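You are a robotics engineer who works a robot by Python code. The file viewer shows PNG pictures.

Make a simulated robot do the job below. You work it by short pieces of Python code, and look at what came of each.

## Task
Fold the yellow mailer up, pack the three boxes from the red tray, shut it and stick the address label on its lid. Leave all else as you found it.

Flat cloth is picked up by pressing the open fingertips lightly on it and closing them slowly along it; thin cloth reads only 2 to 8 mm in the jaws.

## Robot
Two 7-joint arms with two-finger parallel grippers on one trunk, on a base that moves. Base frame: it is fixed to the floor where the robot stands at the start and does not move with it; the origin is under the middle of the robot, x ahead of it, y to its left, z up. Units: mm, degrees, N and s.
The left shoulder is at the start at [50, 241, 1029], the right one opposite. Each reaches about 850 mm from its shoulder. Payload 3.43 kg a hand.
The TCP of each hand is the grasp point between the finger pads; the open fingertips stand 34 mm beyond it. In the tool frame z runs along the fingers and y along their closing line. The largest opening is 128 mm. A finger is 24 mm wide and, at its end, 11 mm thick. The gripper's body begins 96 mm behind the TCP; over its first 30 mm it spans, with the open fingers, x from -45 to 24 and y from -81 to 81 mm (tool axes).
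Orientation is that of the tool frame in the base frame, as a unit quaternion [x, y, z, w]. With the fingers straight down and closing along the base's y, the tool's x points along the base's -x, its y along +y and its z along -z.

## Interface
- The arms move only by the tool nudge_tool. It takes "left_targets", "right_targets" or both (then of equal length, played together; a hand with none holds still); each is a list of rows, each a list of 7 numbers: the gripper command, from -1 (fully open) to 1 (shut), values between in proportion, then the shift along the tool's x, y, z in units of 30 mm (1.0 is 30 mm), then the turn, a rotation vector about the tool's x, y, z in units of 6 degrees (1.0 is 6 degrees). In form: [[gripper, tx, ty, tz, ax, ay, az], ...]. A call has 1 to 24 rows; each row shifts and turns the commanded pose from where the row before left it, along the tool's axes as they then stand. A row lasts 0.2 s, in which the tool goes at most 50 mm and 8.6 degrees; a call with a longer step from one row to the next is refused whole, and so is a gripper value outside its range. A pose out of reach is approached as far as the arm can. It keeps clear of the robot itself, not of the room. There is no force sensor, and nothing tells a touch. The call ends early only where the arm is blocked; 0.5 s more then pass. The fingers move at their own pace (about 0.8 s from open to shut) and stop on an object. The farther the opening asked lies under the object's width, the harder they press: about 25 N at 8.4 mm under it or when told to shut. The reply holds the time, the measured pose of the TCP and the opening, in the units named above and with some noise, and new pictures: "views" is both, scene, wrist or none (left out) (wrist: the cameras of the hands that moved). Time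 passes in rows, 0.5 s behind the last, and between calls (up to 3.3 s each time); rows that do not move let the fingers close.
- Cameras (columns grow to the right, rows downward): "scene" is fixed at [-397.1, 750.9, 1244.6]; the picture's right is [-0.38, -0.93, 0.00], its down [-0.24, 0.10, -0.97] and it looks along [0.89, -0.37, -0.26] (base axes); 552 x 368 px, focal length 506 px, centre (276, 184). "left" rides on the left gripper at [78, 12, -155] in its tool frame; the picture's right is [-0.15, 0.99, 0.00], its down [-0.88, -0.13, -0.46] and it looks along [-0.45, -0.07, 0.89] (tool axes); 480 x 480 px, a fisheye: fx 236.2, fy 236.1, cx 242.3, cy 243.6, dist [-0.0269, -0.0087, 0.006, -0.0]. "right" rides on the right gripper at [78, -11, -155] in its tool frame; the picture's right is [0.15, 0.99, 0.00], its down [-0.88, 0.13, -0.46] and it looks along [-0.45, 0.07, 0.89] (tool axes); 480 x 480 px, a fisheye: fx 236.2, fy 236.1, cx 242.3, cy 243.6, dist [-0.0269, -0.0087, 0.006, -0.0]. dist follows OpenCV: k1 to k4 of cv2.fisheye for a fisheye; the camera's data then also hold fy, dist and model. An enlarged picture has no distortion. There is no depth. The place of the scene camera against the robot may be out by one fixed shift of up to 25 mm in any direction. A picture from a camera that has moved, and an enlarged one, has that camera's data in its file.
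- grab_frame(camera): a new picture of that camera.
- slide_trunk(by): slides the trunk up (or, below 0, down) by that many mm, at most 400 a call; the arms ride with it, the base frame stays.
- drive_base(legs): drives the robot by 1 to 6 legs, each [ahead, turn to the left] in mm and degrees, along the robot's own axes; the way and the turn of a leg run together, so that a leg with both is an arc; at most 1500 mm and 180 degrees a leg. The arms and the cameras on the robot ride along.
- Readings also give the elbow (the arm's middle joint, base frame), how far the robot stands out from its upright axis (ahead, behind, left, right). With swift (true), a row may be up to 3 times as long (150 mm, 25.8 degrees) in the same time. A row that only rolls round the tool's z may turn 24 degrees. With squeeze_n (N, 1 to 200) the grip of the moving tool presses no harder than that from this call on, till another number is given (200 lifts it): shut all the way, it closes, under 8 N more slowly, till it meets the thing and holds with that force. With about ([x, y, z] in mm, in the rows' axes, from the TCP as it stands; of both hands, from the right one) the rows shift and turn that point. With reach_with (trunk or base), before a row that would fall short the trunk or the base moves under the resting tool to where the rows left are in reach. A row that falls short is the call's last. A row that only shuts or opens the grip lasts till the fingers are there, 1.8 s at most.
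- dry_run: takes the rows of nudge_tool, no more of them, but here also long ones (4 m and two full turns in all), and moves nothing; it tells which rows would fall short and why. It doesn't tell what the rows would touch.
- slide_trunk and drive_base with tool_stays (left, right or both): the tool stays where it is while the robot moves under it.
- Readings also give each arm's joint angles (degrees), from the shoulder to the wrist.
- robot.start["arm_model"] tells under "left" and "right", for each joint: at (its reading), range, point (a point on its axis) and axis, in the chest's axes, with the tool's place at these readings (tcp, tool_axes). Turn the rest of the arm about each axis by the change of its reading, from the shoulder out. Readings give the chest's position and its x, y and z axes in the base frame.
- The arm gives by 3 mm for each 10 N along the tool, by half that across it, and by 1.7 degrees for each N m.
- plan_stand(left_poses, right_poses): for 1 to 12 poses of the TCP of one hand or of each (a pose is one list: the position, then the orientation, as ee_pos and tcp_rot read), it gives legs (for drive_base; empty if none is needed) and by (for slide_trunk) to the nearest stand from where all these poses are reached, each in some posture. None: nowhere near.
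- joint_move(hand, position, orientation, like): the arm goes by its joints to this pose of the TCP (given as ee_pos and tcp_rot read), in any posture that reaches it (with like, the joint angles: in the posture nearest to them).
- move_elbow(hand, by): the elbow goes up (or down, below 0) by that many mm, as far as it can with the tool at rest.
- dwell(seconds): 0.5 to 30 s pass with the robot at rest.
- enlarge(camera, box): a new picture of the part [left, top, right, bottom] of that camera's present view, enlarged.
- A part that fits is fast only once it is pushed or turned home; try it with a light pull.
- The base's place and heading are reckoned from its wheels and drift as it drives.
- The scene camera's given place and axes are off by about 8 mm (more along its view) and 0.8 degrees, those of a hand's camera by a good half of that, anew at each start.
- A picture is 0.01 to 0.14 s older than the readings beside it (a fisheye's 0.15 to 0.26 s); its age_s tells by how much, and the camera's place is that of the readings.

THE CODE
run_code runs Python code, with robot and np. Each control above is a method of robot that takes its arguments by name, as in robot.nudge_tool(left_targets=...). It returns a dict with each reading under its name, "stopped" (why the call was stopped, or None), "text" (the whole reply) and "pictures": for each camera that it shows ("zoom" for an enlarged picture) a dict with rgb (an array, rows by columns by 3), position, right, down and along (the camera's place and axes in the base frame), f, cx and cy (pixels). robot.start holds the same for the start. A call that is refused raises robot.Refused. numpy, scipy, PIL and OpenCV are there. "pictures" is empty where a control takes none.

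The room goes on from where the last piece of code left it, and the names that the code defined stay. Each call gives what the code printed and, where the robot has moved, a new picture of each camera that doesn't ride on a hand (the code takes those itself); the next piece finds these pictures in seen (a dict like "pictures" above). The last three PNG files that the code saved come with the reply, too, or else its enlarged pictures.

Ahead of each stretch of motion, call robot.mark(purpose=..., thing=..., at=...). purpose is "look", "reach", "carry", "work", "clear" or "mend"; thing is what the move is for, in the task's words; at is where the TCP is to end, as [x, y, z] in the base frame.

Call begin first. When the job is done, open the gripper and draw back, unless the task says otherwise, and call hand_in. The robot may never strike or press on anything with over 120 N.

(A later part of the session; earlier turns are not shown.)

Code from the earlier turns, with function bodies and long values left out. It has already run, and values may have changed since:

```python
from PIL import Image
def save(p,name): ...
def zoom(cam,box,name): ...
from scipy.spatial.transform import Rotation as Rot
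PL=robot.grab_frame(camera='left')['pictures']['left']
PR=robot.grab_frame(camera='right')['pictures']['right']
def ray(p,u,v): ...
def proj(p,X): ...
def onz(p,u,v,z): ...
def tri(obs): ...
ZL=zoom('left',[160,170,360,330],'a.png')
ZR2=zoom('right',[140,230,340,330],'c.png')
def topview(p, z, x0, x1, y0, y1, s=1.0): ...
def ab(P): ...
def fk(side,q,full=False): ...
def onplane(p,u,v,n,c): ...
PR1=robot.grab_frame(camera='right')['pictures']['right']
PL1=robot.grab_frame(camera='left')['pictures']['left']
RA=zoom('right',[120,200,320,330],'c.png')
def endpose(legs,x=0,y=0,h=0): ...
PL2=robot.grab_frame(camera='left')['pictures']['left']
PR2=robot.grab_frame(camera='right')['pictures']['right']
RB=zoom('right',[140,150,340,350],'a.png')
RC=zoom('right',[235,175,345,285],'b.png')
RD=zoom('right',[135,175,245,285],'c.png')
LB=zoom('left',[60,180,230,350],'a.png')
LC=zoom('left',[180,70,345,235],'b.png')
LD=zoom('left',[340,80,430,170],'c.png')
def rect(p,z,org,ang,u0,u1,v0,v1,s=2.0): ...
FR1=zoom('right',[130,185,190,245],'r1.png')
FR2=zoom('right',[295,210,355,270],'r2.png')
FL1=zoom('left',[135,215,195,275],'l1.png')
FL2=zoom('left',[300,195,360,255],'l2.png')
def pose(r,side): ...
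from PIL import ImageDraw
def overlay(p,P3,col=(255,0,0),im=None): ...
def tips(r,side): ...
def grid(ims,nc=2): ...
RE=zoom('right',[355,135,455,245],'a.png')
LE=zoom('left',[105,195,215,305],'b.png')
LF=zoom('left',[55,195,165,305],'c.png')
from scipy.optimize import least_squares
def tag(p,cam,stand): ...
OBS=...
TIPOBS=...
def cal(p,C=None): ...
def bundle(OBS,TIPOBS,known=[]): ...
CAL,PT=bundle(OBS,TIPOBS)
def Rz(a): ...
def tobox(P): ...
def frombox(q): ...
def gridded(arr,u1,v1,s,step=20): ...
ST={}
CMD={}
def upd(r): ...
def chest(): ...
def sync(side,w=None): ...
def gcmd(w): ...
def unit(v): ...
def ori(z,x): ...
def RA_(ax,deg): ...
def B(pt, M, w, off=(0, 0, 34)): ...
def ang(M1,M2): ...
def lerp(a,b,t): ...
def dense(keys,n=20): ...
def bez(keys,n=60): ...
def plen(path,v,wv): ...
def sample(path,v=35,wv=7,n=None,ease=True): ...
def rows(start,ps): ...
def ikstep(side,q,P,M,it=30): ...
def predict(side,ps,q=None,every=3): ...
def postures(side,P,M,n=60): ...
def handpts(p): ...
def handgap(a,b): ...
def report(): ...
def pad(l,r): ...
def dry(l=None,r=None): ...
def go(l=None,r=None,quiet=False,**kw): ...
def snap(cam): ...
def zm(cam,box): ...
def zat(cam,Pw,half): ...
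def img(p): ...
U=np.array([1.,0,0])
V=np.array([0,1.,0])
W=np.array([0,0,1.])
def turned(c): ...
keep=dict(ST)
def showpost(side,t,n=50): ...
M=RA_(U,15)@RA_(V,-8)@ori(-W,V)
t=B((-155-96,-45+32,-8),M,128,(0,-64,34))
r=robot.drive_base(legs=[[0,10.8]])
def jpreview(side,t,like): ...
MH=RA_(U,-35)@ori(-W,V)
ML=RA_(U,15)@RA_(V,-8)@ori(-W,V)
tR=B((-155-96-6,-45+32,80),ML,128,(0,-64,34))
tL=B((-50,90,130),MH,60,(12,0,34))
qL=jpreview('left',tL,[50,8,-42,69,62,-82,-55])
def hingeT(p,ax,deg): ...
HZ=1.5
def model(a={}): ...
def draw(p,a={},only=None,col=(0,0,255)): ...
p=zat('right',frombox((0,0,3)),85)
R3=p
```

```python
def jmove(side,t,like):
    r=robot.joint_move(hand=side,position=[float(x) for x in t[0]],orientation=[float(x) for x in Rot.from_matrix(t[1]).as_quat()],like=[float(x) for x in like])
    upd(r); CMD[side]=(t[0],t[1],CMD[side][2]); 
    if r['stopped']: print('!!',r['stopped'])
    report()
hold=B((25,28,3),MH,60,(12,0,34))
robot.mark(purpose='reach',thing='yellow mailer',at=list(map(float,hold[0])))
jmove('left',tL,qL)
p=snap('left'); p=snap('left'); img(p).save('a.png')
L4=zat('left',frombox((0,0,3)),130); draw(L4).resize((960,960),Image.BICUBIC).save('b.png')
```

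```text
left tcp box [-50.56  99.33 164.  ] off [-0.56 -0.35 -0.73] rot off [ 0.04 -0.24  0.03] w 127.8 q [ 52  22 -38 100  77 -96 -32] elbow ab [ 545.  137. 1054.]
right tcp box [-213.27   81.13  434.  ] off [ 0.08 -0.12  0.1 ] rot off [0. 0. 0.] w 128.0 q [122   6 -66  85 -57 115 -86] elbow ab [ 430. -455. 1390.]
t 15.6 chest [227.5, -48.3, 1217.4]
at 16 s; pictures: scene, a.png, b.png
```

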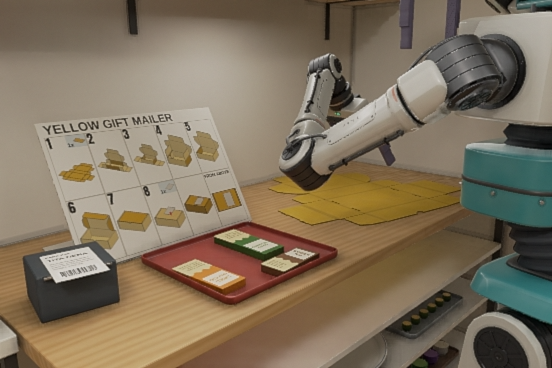

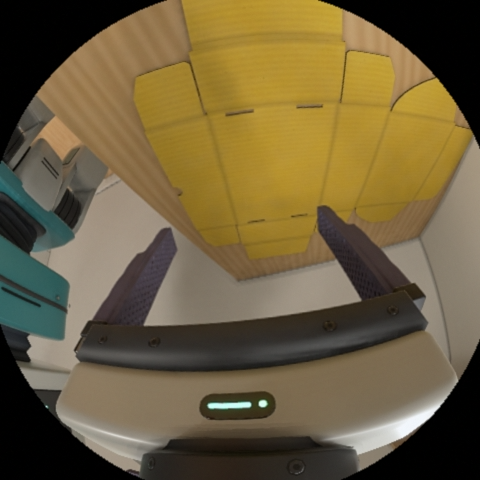

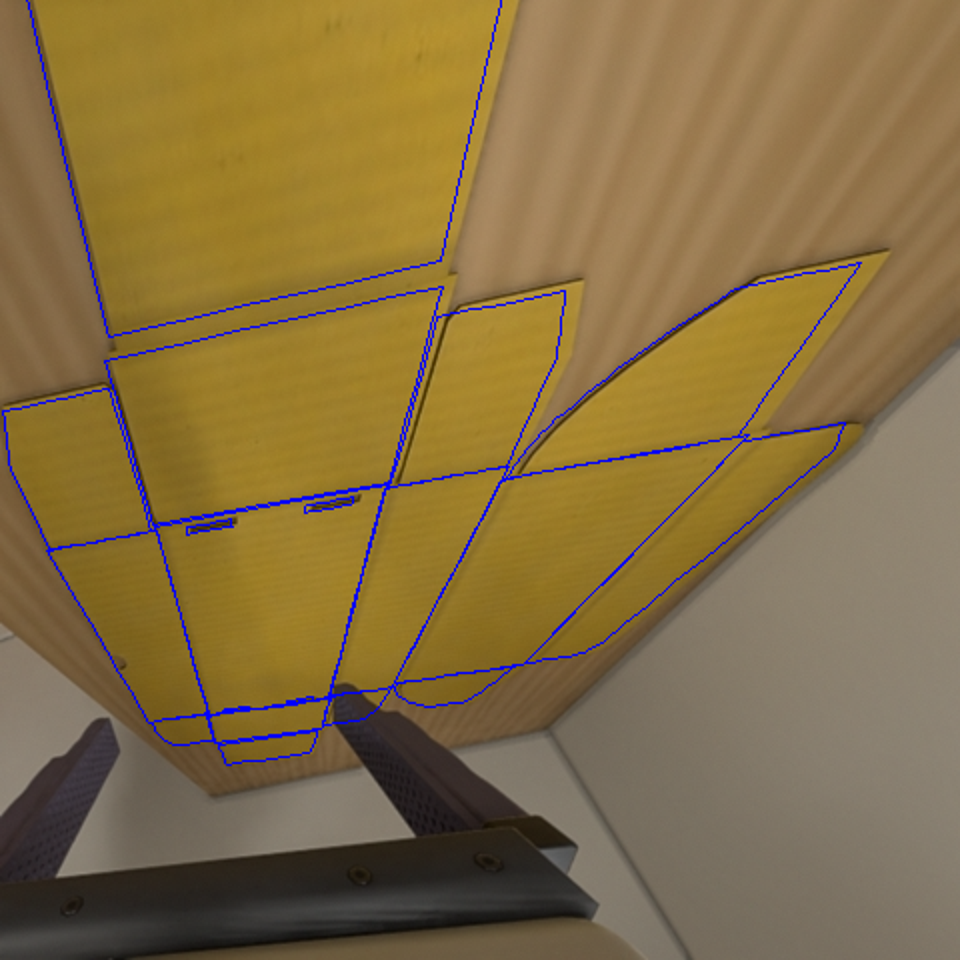

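```python
L5=zm('left',[120,30,270,180]); L6=zm('left',[280,30,430,180]); L7=zm('left',[190,160,330,300])
img(L5).resize((960,960),Image.BICUBIC).save('a.png'); img(L6).resize((960,960),Image.BICUBIC).save('b.png'); img(R3).resize((960,960),Image.BICUBIC).save('c.png')
```

```text
at 16 s; pictures: a.png, b.png, c.png
```

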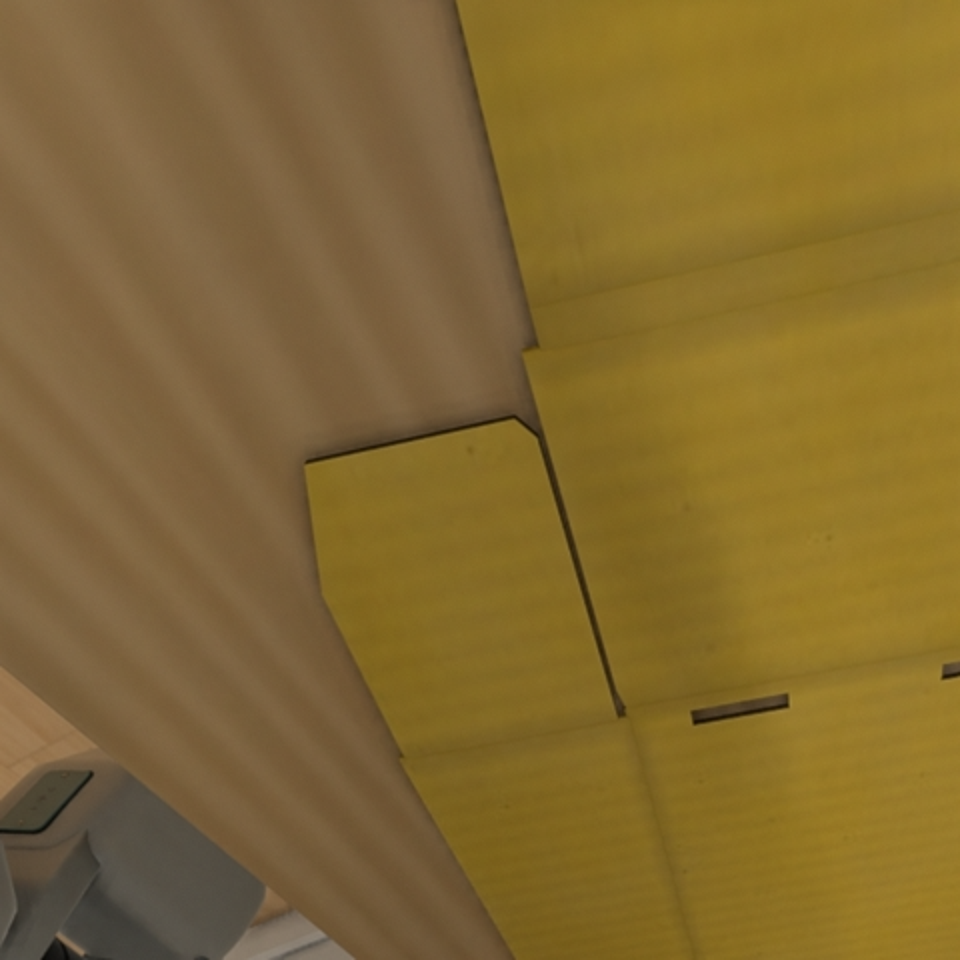

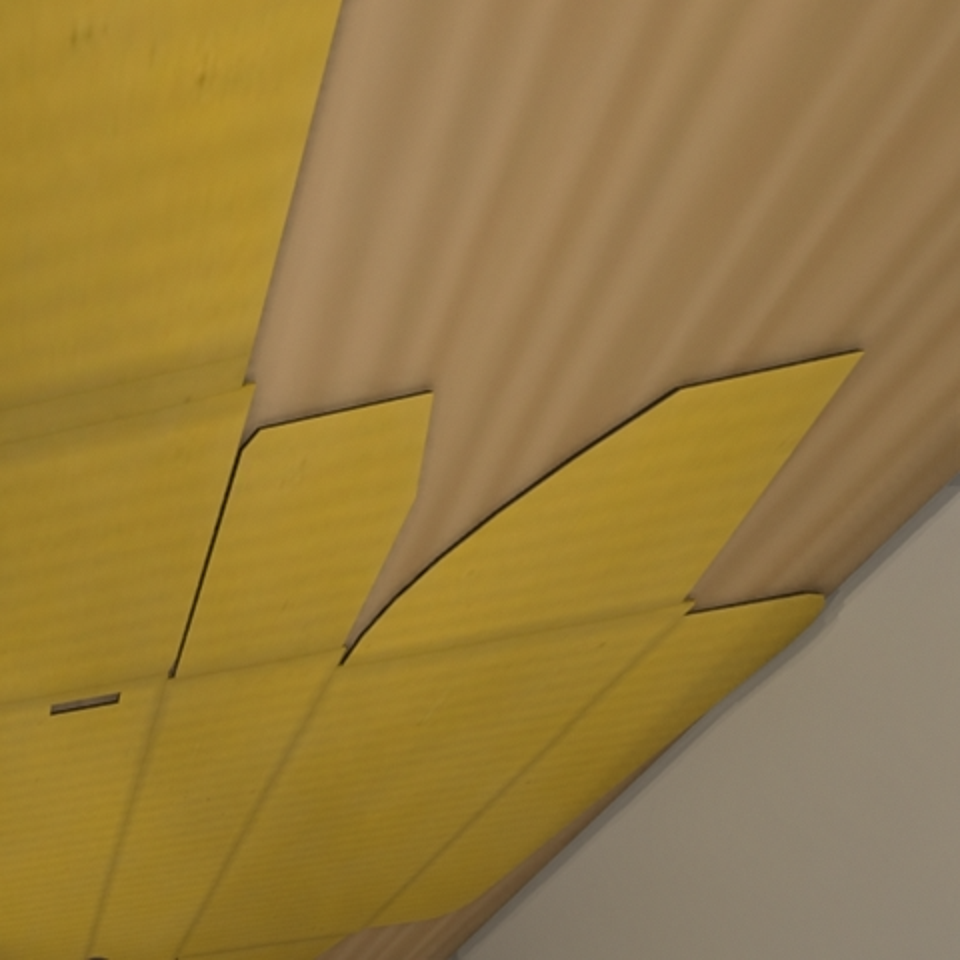

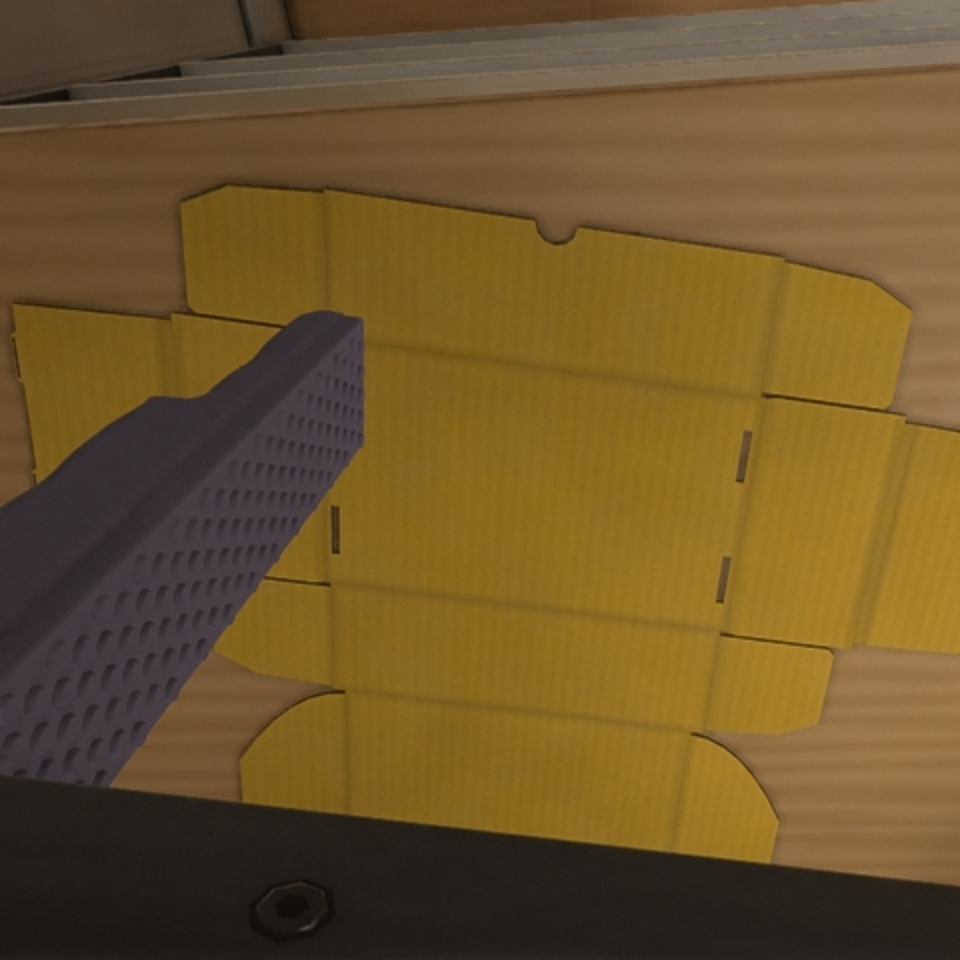

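```python
for p in (LB,LC,LD,LE,LF,FL1,FL2,PL2,RB,RC,RD,RE,FR1,FR2,PR2): p['stand']='d1'
for p in (ZL,PL,PL1,RA,ZR2,PR,PR1): p['stand']='d0'
CAL['d0']=CAL.pop('drift'); CAL['d1']=np.zeros(3)
def cal(p,C=None):
    C=C or CAL; c=C[p['cam']]
    A=np.array([p['right'],p['down'],p['along']]).T
    pos=np.array(p['position'])+A@c[:3]; A=A@Rot.from_rotvec(np.radians(c[3:])).as_matrix()
    if p.get('stand',1) in C:
        d=C[p['stand']]; R_=Rz(d[2]); o=np.array([228.,-48,0]); pos=R_@(pos-o)+o+np.array([d[0],d[1],0]); A=R_@A
    q=dict(p); q.update(position=pos,right=A[:,0],down=A[:,1],along=A[:,2]); return q
def add(k,p,u,v,s=2): OBS.setdefault(k,[]).append((p['raw'],u/s,v/s))
for k,u,v in [('eFLb',305,463),('SLstep',523,351),('L1',741,709.5),('FwL',401,757),('eFLc',515,418)]: add(k,L5,u,v)
for k,u,v in [('L2',85,704),('eBLb',432,392),('dustLa',679,389),('dustLb',862,351),('SLstepB',255,383),('eBLc',259,429)]: add(k,L6,u,v)
for k,u,v in [('FwL',783,258),('FwR',326,190),('eFLa',868,279),('eFLb',911,310),('SLstep',905,415),('L1',744,456),('L2',723,580),('R2',335.5,530),('nL',578,227),('eBLb',820,723),('dustLa',778,822),('SRf',14,304),('SLstepB',852,648),('eFLc',892,405),('eBLc',833,654)]: add(k,R3,u,v)
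FLAT=[k for k in OBS if k[0] not in 'mgs' and not k.startswith('lb')]
def bundle(OBS,TIPOBS,zknown=None):
    keys=list(OBS)
    X0=np.array([tri([(cal(p),u,v) for p,u,v in OBS[k]])[0] for k in keys])
    def unpack(x): return {'left':x[0:6],'right':x[6:12],'scene':x[12:18],'d0':x[18:21],'d1':x[21:24]},x[24:27],x[27],x[28:].reshape(-1,3)
    def res(x):
        C,fg,z0,X=unpack(x); out=[]; cache={}
        def cp(p):
            if id(p) not in cache: cache[id(p)]=cal(p,C)
            return cache[id(p)]
        for k,P in zip(keys,X):
            for p,u,v in OBS[k]: out+=list((proj(cp(p),P)[0]-[u,v])/(1.0+p['f']/2000))
            if k in FLAT: out.append((P[2]-z0)/0.3)
        for p,r,s,(tx,sg),u,v in TIPOBS:
            P,M=pose(r,s); w=r[s+'_gripper_width']/2
            out+=list((proj(cp(p),P+M@np.array([np.sign(tx)*(12+fg[0]),sg*(w+fg[1]),34+fg[2]]))[0]-[u,v])/3.)
        if zknown: out.append((z0-zknown)/0.1)
        for s in ('left','right'): out+=list(C[s][:3]/2.5)+list(C[s][3:]/0.35)
        out+=list(C['scene'][:3]/15)+list(C['scene'][3:]/0.6)+list(C['d0']/[4,4,0.5])+list(C['d1']/[3,3,0.4])+list(fg/[1,1,1])
        return np.array(out)
    x0=np.concatenate([CAL['left'],CAL['right'],CAL['scene'],CAL['d0'],CAL['d1'],np.zeros(3),[860],X0.ravel()])
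    s=least_squares(res,x0,loss='soft_l1',max_nfev=40)
    C,fg,z0,X=unpack(s.x); print('rms',np.sqrt(np.mean(res(s.x)**2)),C,fg,'z0',z0)
    return C,dict(zip(keys,X))
CAL,PT=bundle(OBS,TIPOBS)
ORG=(PT['L1']+PT['L2']+PT['R1']+PT['R2'])/4; ZT=ORG[2]-3
d=(PT['L1']+PT['L2']+PT['SLf']-PT['R1']-PT['R2']-PT['SRf']); ANG=np.degrees(np.arctan2(-d[0],d[1])); print(ORG,ANG)
for k in FLAT: print(k,tobox(PT[k]),[round(float(np.linalg.norm(proj(cal(p),PT[k])[0]-[u,v])),1) for p,u,v in OBS[k]])
```

```text
rms 0.697714814514147 {'left': array([-2.26, -2.75,  0.77, -0.11, -0.24,  0.26]), 'right': array([-2.6 ,  0.04,  1.74, -0.42,  0.01, -0.13]), 'scene': array([15.4 ,  5.15, -5.5 ,  1.2 , -1.34,  0.2 ]), 'd0': array([-1.22,  0.99, -0.19]), 'd1': array([-1.22,  1.26,  0.06])} [-0.3   0.97 -0.23] z0 862.0095118915443
[748.62  -0.7  862.03] 12.803410487847527
FwL [-154.44  118.72    2.93] [0.8, 0.9, 0.4, 0.2, 0.3, 1.0, 0.3, 0.7]
FwR [-154.52 -117.06    2.99] [0.8, 1.0, 1.6, 1.0, 0.4, 1.3]
eFLa [-149.02  165.87    2.97] [0.4, 0.4, 0.9, 2.1]
eFLb [-137.07  190.5     2.96] [1.5, 0.7, 1.6, 1.2, 0.6, 0.7]
SLf [-70.79 282.3    2.96] [1.3, 0.4, 1.7, 0.8]
SLb [ 69.41 283.01   2.97] [0.3, 0.5, 1.0]
SLstep [-78.22 200.39   2.94] [1.3, 0.9, 0.5, 0.6, 0.7]
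SRf [ -70.72 -280.81    2.96] [0.5, 0.6, 1.1, 0.7]
SRb [  70.79 -283.07    3.01] [0.6, 0.9, 1.9]
L1 [-40.49 114.53   3.04] [0.4, 0.2, 0.7, 0.9, 0.6, 0.6]
L2 [ 40.53 114.61   3.  ] [0.5, 0.6, 0.6, 0.3]
R1 [ -40.64 -114.61    2.96] [0.2, 0.3, 0.3, 0.4]
R2 [  40.6  -114.53    3.  ] [0.3, 0.9, 0.5, 0.8]
nL [-154.89   11.3     2.94] [0.4, 0.4, 1.5, 0.4]
eBLb [136.27 190.81   3.  ] [1.0, 0.9, 0.9, 1.0, 0.8]
dustLa [221.34 179.01   2.96] [0.2, 1.1, 1.6, 0.5, 0.1, 0.1]
dustLb [274.4  178.95   2.97] [0.7, 1.1, 0.3]
eFLc [-84.29 190.59   3.  ] [0.3, 1.0]
SLstepB [ 77.74 200.56   2.98] [0.3, 0.8]
eBLc [ 83.69 190.56   2.97] [0.2, 0.7]
at 16 s; pictures: none, as the robot has not moved
```

```python
pre=B((25,28,30),MH,60,(12,0,34)); hold=B((25,28,-1),MH,60,(12,0,34))
l=sample(bez([CMD['left'],B((25,28,70),MH,60,(12,0,34)),B((25,28,10),MH,60,(12,0,34))]),v=35)+sample(dense([B((25,28,10),MH,60,(12,0,34)),hold]),n=3,ease=False)
dry(l=l)
go(l=l)
P,M=pose(ST,'left'); print('lowest edge',tobox(P+M@np.array([12,0,34])))
p=snap('left'); img(p).save('a.png')
```

```text
dry: 10 rows; every row is in reach | hand gap 118
left tcp box [25.97 37.17 38.27] off [ 0.97 -0.5   4.53] rot off [-0.21 -0.11  0.01] w 60.7 q [ 52   9 -46  68  68 -81 -52] elbow ab [ 541.   61. 1040.]
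right tcp box [-214.7    82.83  433.07] off [0.39 2.17 1.7 ] rot off [-0.01 -0.11  0.  ] w 128.0 q [122   6 -66  86 -57 115 -86] elbow ab [ 430. -455. 1390.]
t 17.7 chest [226.1, -49.1, 1217.5]
lowest edge [26.03 27.37  3.57]
at 18 s; pictures: scene, a.png
```

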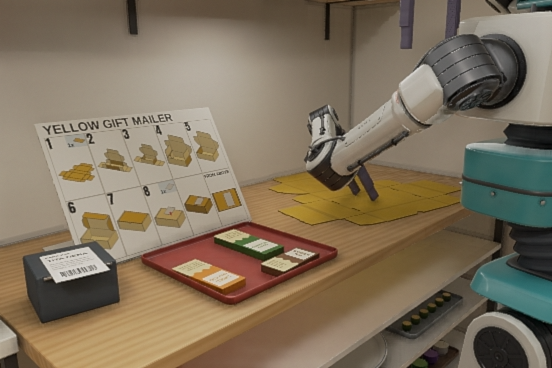

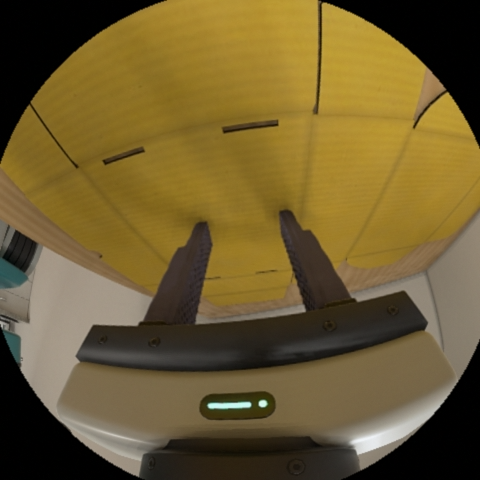

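```python
c=CMD['left']; tgt=(c[0]+np.array([-90,30,0.5]),c[1],c[2])
robot.mark(purpose='carry',thing='yellow mailer',at=list(map(float,tgt[0])))
go(l=sample(dense([c,tgt]),v=18))
ORG=ORG+np.array([-90,30,0])
p=zat('right',frombox((-40,0,3)),90); R4=p; draw(p).resize((960,960),Image.BICUBIC).save('a.png')
p=snap('left'); draw(p).resize((960,960),Image.BICUBIC).save('b.png')
```

```text
left tcp box [-55.86  85.5   39.37] off [ 0.26 -1.37  5.13] rot off [-0.68 -0.22  0.32] w 59.8 q [ 40  23 -43  95  68 -83 -42] elbow ab [ 503.  144. 1005.]
right tcp box [-214.04   81.66  432.07] off [1.05 0.99 0.7 ] rot off [0. 0. 0.] w 128.0 q [122   6 -66  86 -57 115 -86] elbow ab [ 431. -452. 1386.]
t 19.6 chest [227.1, -50.7, 1217.8]
at 20 s; pictures: scene, a.png, b.png
```

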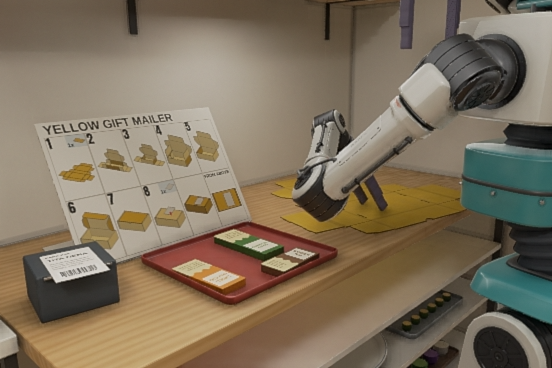

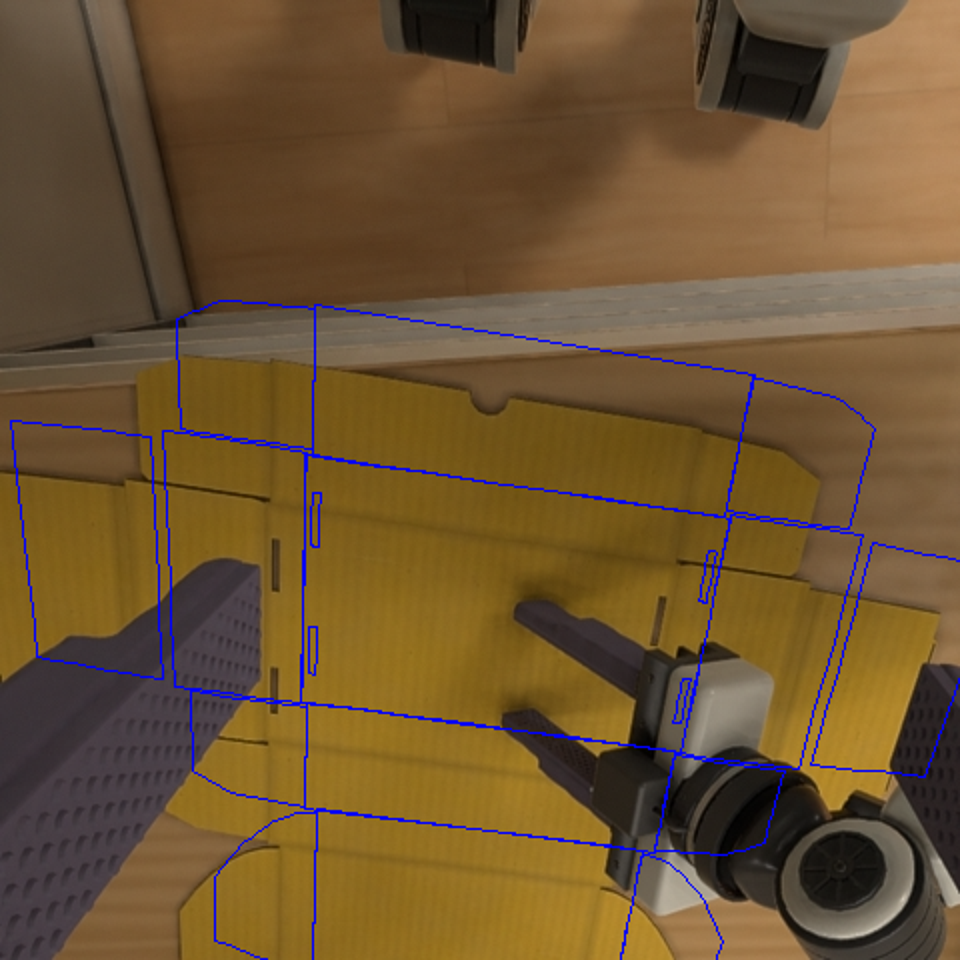

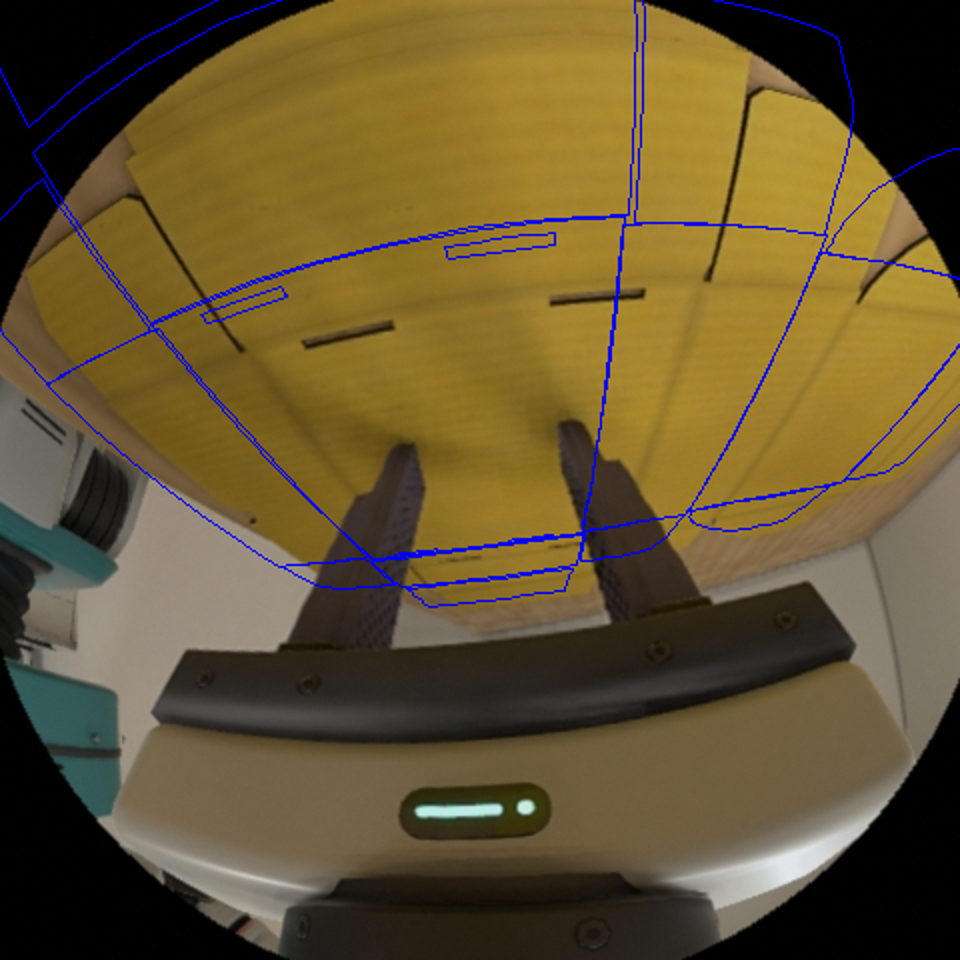

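```python
KP={'L1':(-40.6,114.6,3),'L2':(40.6,114.6,3),'R1':(-40.6,-114.6,3),'R2':(40.6,-114.6,3),'FwL':(-154.6,118,3),'FwR':(-154.6,-118,3),'nL':(-154.8,11,3),'nR':(-154.8,-11,3),
'SLstep':(-78,200.4,3),'SRstep':(-78,-200.4,3),'SLf':(-70.7,282.6,3),'SRf':(-70.7,-282.6,3),'SLb':(70.7,282.6,3),'SRb':(70.7,-282.6,3),'eFLb':(-137,190.5,3),'eFRb':(-137,-190.5,3),'eBLb':(136.5,190.6,3),'eBRb':(136.5,-190.6,3),'dustLa':(221.3,179,3),'dustRa':(221.3,-179,3),'SLstepB':(78,200.4,3),'SRstepB':(78,-200.4,3)}
def fitpose(obs,s=2):
    global ORG,ANG
    A=np.array([KP[k][:2] if isinstance(k,str) else k[:2] for k,p,u,v in obs]); Q=np.array([onz(p,u/s,v/s,ZT+(KP[k][2] if isinstance(k,str) else k[2]))[:2] for k,p,u,v in obs])
    f=lambda x:((A@Rz(x[2])[:2,:2].T+x[:2])-Q).ravel()
    x=least_squares(f,[ORG[0],ORG[1],ANG]).x; ORG=np.array([x[0],x[1],ORG[2]]); ANG=x[2]; print('pose',ORG,ANG,'ab',ab(ORG),'res',f(x))
fitpose([('L1',R4,659,621),('R1',R4,276,565),('R2',R4,274,690),('FwL',R4,701,429),('FwR',R4,271,359),('SLstep',R4,809,582),('SRstep',R4,125,481),('SLf',R4,938,612),('L1',p,348,335),('L2',p,597,297)])
draw(R4).resize((960,960),Image.BICUBIC).save('a.png')
for v in(-190,-118,-60,0,118): print(v,ab(frombox((-155,v,0)))[0]-462)
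print(tobox(CMD['left'][0]+CMD['left'][1]@np.array([12,0,34])))
```

```text
pose [693.38  12.88 862.03] 12.721776034623675 ab [ 632.38 -284.68  862.03] res [-0.58 -0.68  0.22 -0.76  0.27 -0.02 -1.26 -0.41  0.22 -0.77 -1.36  1.43 -0.4  -1.9  -0.94  2.46  2.01  0.3   1.8   0.34]
-190 -22.278539782555868
-118 -6.598933080390225
-60 6.031861207465454
0 19.098200125936728
118 44.79533333226391
[-5.34 51.72 -0.5 ]
at 20 s; pictures: a.png
```

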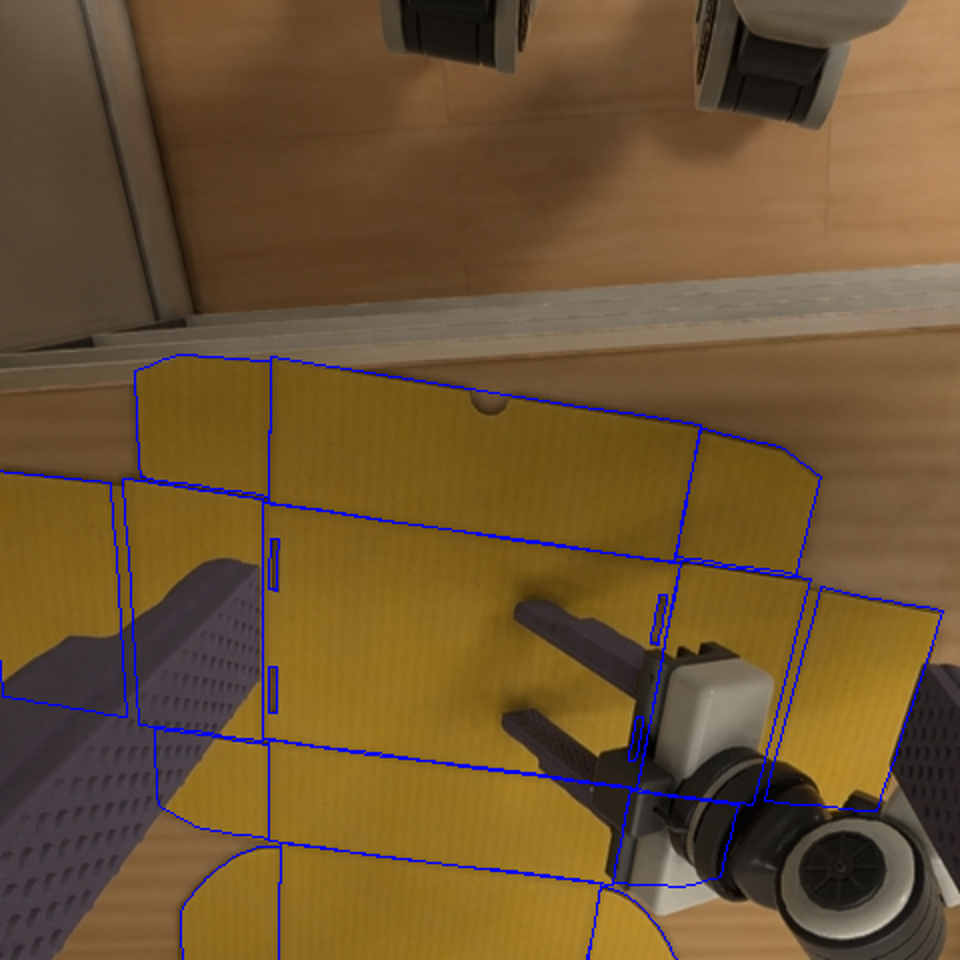

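```python
def MFR(t,roll=10): return RA_(U,roll)@RA_(V,-t)@ori(-W,V)
PADF=(0,-64,34)
tR=B((-162,-35,45),MFR(3),128,PADF); qR=jpreview('right',tR,[30,35,-50,130,-132,100,-20])
print(handgap(CMD['left'],tR))
q0=np.array(ST['right_joint angles']); c,A=chest()
print([round(handgap(CMD['left'],(lambda P,M:(A@P+c,A@M,128))(*fk('right',q0+(qR-q0)*s)))) for s in np.linspace(0,1,8)])
print([round(handgap(CMD['left'],B((-76.5-70*np.cos(np.radians(t)),-35,70*np.sin(np.radians(t))),MFR(3+t/8),128,PADF))) for t in range(0,121,20)])
```

```text
right [  43.   25.  -47.  122. -121.  113.  -19.] 0.009446105580132085
  tip [ 484. -196. 1258.] wrist [ 484. -196. 1528.] elbow [ 429. -457. 1389.]
  tip [ 519. -213. 1202.] wrist [ 519. -226. 1472.] elbow [ 456. -482. 1327.]
  tip [ 544. -229. 1142.] wrist [ 542. -255. 1411.] elbow [ 466. -503. 1258.]
  tip [ 558. -244. 1081.] wrist [ 552. -281. 1348.] elbow [ 460. -520. 1189.]
  tip [ 560. -260. 1019.] wrist [ 548. -304. 1285.] elbow [ 439. -533. 1124.]
  tip [ 550. -278.  961.] wrist [ 532. -324. 1226.] elbow [ 403. -543. 1065.]
  tip [ 529. -298.  907.] wrist [ 505. -341. 1173.] elbow [ 355. -550. 1017.]
69.36179788225604
[178, 125, 91, 65, 41, 35, 67, 69]
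[59, 66, 80, 91, 89, 80, 71]
at 20 s; pictures: none, as the robot has not moved
```

```python
tR=B((-168,-55,60),MFR(3),128,PADF)
robot.mark(purpose='reach',thing='front wall of the yellow mailer',at=list(map(float,B((-159,-35,0),MFR(3),128,PADF)[0])))
jmove('right',tR,qR)
snap('right'); R5=zat('right',frombox((-90,-10,3)),140); draw(R5).resize((960,960),Image.BICUBIC).save('a.png'); img(snap('right')).save('b.png')
```

```text
left tcp box [-3.97 60.89 38.27] off [ 1.38 -0.49  4.03] rot off [-0.47 -0.13  0.11] w 60.4 q [ 40  23 -43  95  68 -83 -42] elbow ab [ 503.  146. 1005.]
right tcp box [-106.06  -61.63   96.07] off [-0.19 -0.15 -0.67] rot off [-0.17  0.27 -0.05] w 128.0 q [  58   38  -61  125 -108  100  -12] elbow ab [ 359. -612. 1088.]
t 22.3 chest [227.4, -49.7, 1218.9]
at 22 s; pictures: scene, a.png, b.png
```

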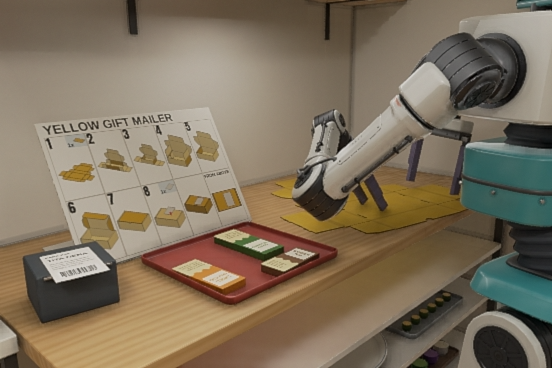

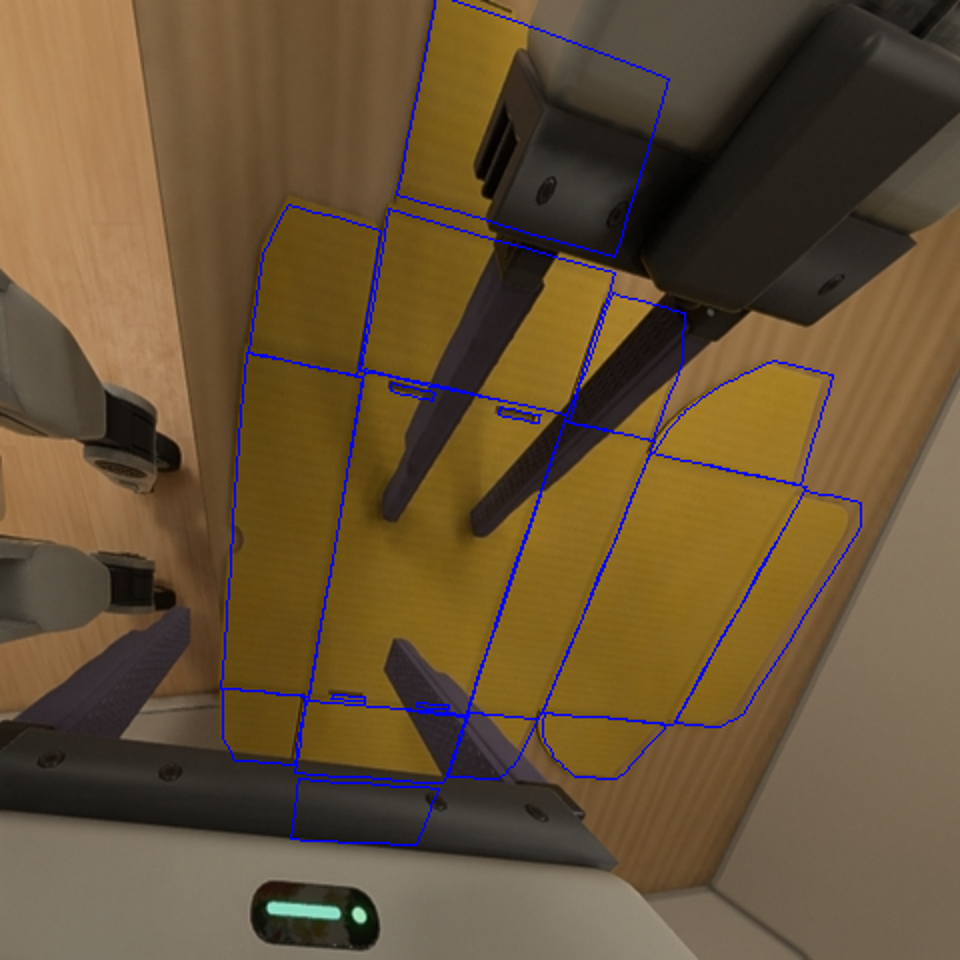

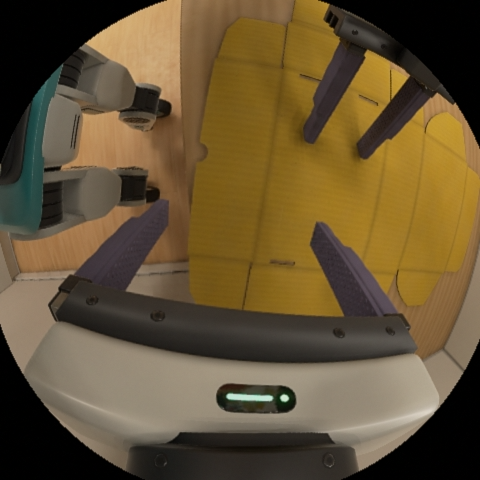

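```python
R6=zm('right',[180,10,400,230]); R7=zm('right',[170,170,330,330])
img(R6).resize((960,960),Image.BICUBIC).save('a.png'); img(R7).resize((960,960),Image.BICUBIC).save('b.png')
```

```text
at 22 s; pictures: a.png, b.png
```

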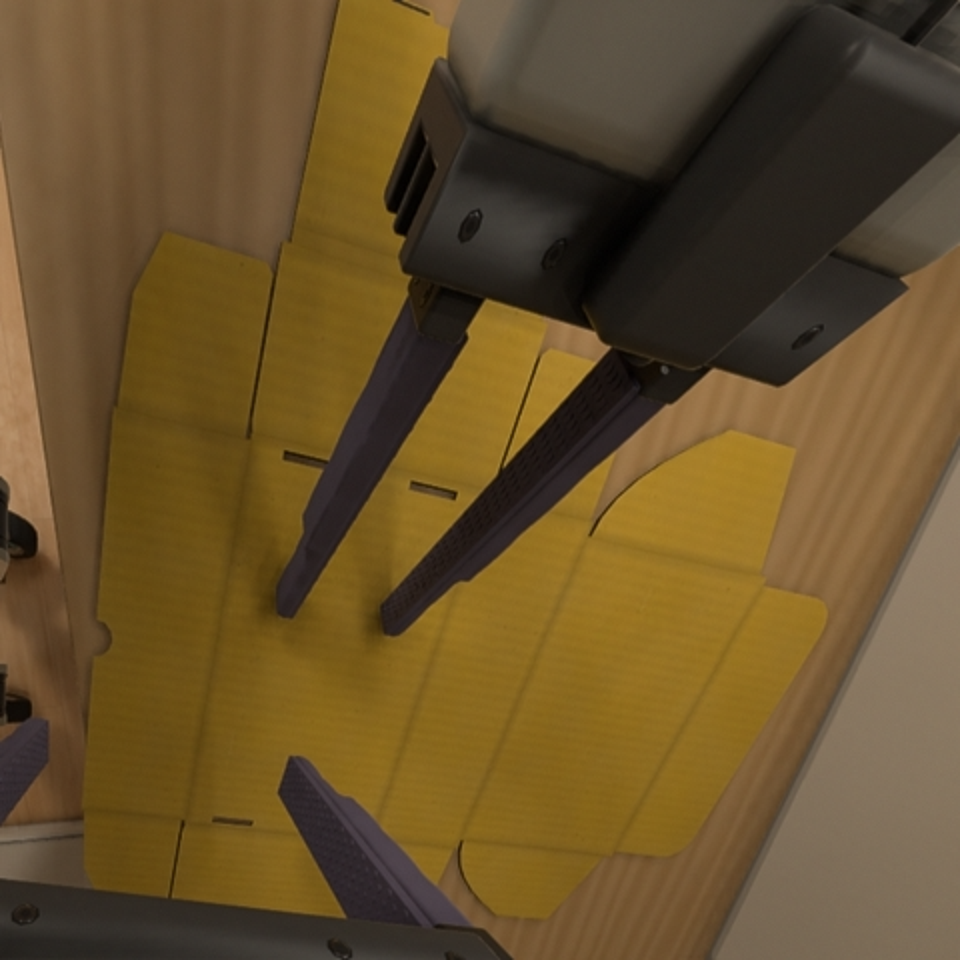

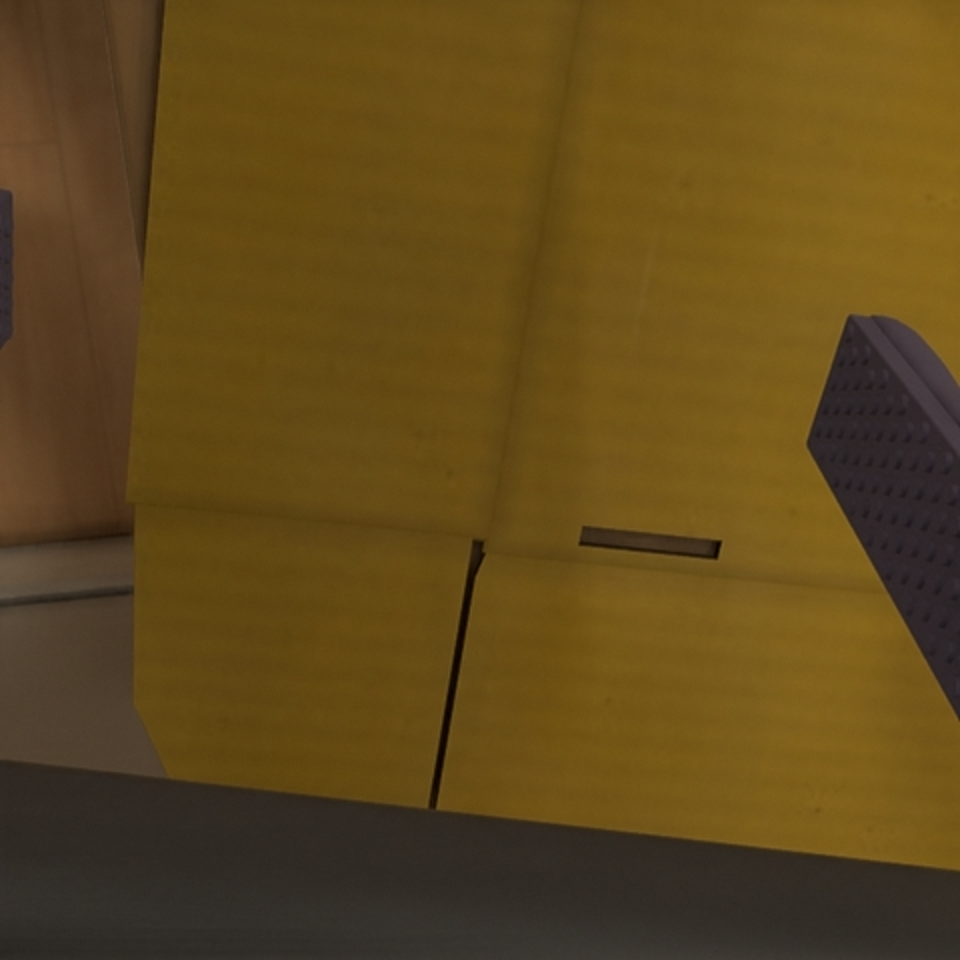

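```python
fitpose([('L2',R6,433,490),('R1',R6,232,821),('FwL',R6,113,406),('SLstep',R6,283,241),('nL',R6,96,621),('nR',R6,94,655),('eFLb',R6,167,233),('R1',R7,650,542),('FwR',R7,127,502),('dustLa',R6,731,431)])
for n,u,v in [('dustLb',796,450),('tuck root',763,586),('lid corner',765,578),('tuck corner',806,594),('tuck end',827,618),('tuck end R',690,842),('lid root',592,536),('tuck rootR',615,853)]: print(n,tobox(onz(R6,u/2,v/2,ZT+3)))
# contact corner of the outer pad: lowest corner is on the -x side
CORN=(-12,-64,34)
k1=B((-160,-47,12),MFR(3),128,CORN); k2=B((-160,-47,-1.0),MFR(3),128,CORN)
r_=sample(bez([CMD['right'],B((-160,-47,35),MFR(3),128,CORN),k1]),v=20)+sample(dense([k1,k2]),n=3,ease=False)
c=CMD['left']; l_=sample(dense([c,(c[0]+[0,0,-2.],c[1],c[2])]),n=3,ease=False)
print(tobox(k2[0]+k2[1]@np.array([12,-64,34])),tobox(k2[0]+k2[1]@np.array([-12,64,34])))
dry(l_,r_); go(l_,r_)
P,M=pose(ST,'right'); print('corner',tobox(P+M@np.array(CORN)))
snap('right'); img(zm('right',[130,170,230,270])).save('a.png'); img(zat('left',frombox((-155,-35,3)),40)).save('b.png')
```

```text
pose [689.37  13.61 862.03] 12.077638503229993 ab [ 629.06 -282.3   862.03] res [ 1.48  0.75  0.05 -1.89 -0.41 -0.42 -0.86  1.56 -1.06  0.23 -1.17 -1.62 -2.16  0.44 -0.01 -2.04 -1.23 -1.52  5.38  4.51]
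dustLb [265.25 175.38   3.  ]
tuck root [295.34 103.61   3.  ]
lid corner [293.44 108.26   3.  ]
tuck corner [332.19 104.55   3.  ]
tuck end [360.56  93.45   3.  ]
tuck end R [363.29 -84.92   3.  ]
lid root [153.83 109.57   3.  ]
tuck rootR [ 297.61 -102.79    3.  ]
[-160.    -23.36    3.17] [-32.18 -48.16   5.6 ]
dry: 8 rows; every row is in reach | hand gap 55
left tcp box [-0.86 59.38 38.17] off [ 1.41 -0.38  5.93] rot off [-0.68 -0.27  0.17] w 60.4 q [ 40  23 -43  95  69 -83 -43] elbow ab [ 503.  146. 1005.]
right tcp box [-97.72 -41.99  38.17] off [ 0.15 -0.33  0.35] rot off [-0.03 -0.03  0.09] w 128.0 q [  53   35  -67  120 -117   94  -13] elbow ab [ 356. -592. 1067.]
t 24.3 chest [227.0, -50.0, 1218.9]
corner [-159.82  -47.45   -0.68]
at 24 s; pictures: scene, a.png, b.png
```

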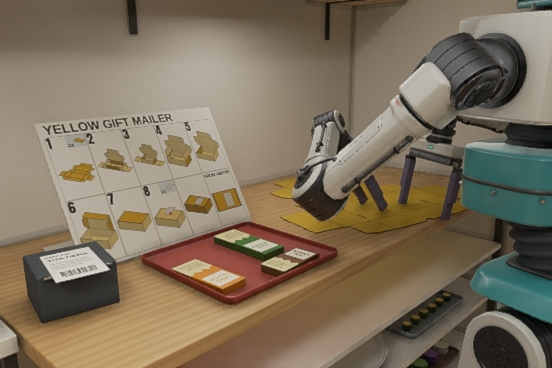

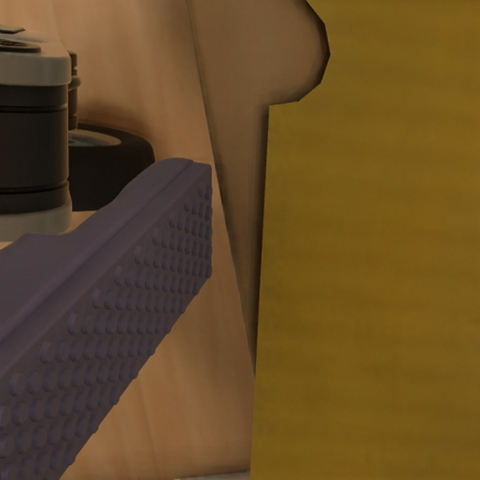

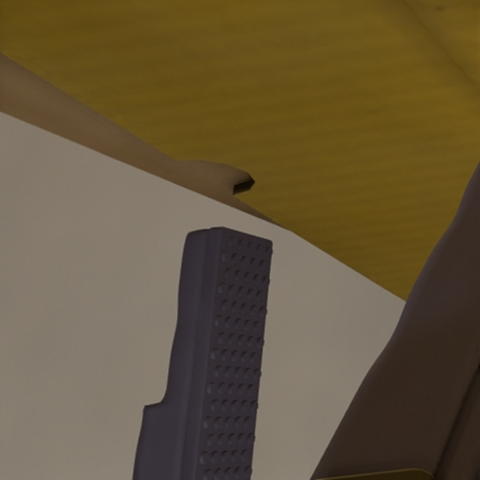

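```python
R8=zm('right',[130,170,230,270]); L8=zat('left',frombox((-155,-35,3)),40)
for n,u,v,z in [('pad+x',211,166,3.5),('pad-x',211,277,-.7),('edge',268,106,3),('edge',255,380,3),('table',215,165,0),('table',250,350,0)]: print(n,tobox(onz(R8,u,v,ZT+z)))
print(tobox(tri([(R8,211,166),(L8,223,229)])[0]),tobox(tri([(R8,211,277),(L8,272,241)])[0]))
EP=[('L2',R6,433,490),('R1',R6,232,821),('FwL',R6,113,406),('SLstep',R6,283,241),('nL',R6,96,621),('nR',R6,94,655),('eFLb',R6,167,233),('R1',R7,650,542),('FwR',R7,127,502),('dustLa',R6,731,431),('dustRa',R6,497,914),('dustLb',R6,796,450),('nR',R8,536,210),
('L1',R4,659,621),('R1',R4,276,565),('R2',R4,274,690),('FwL',R4,701,429),('FwR',R4,271,359),('SLstep',R4,809,582),('SRstep',R4,125,481),('SLf',R4,938,612)]
KP['dustLb']=(274.4,179,3)
LL=zm('left',[130,110,350,200]); img(LL).resize((960,960),Image.BICUBIC).save('a.png')
```

```text
pad+x [-163.81  -24.54    3.5 ]
pad-x [-163.78  -47.99   -0.7 ]
edge [-153.7   -11.69    3.  ]
edge [-153.06  -68.19    3.  ]
table [-163.81  -24.79    0.  ]
table [-154.96  -62.7     0.  ]
[-162.88  -24.14    6.82] [-163.23  -47.22    2.07]
at 24 s; pictures: a.png
```

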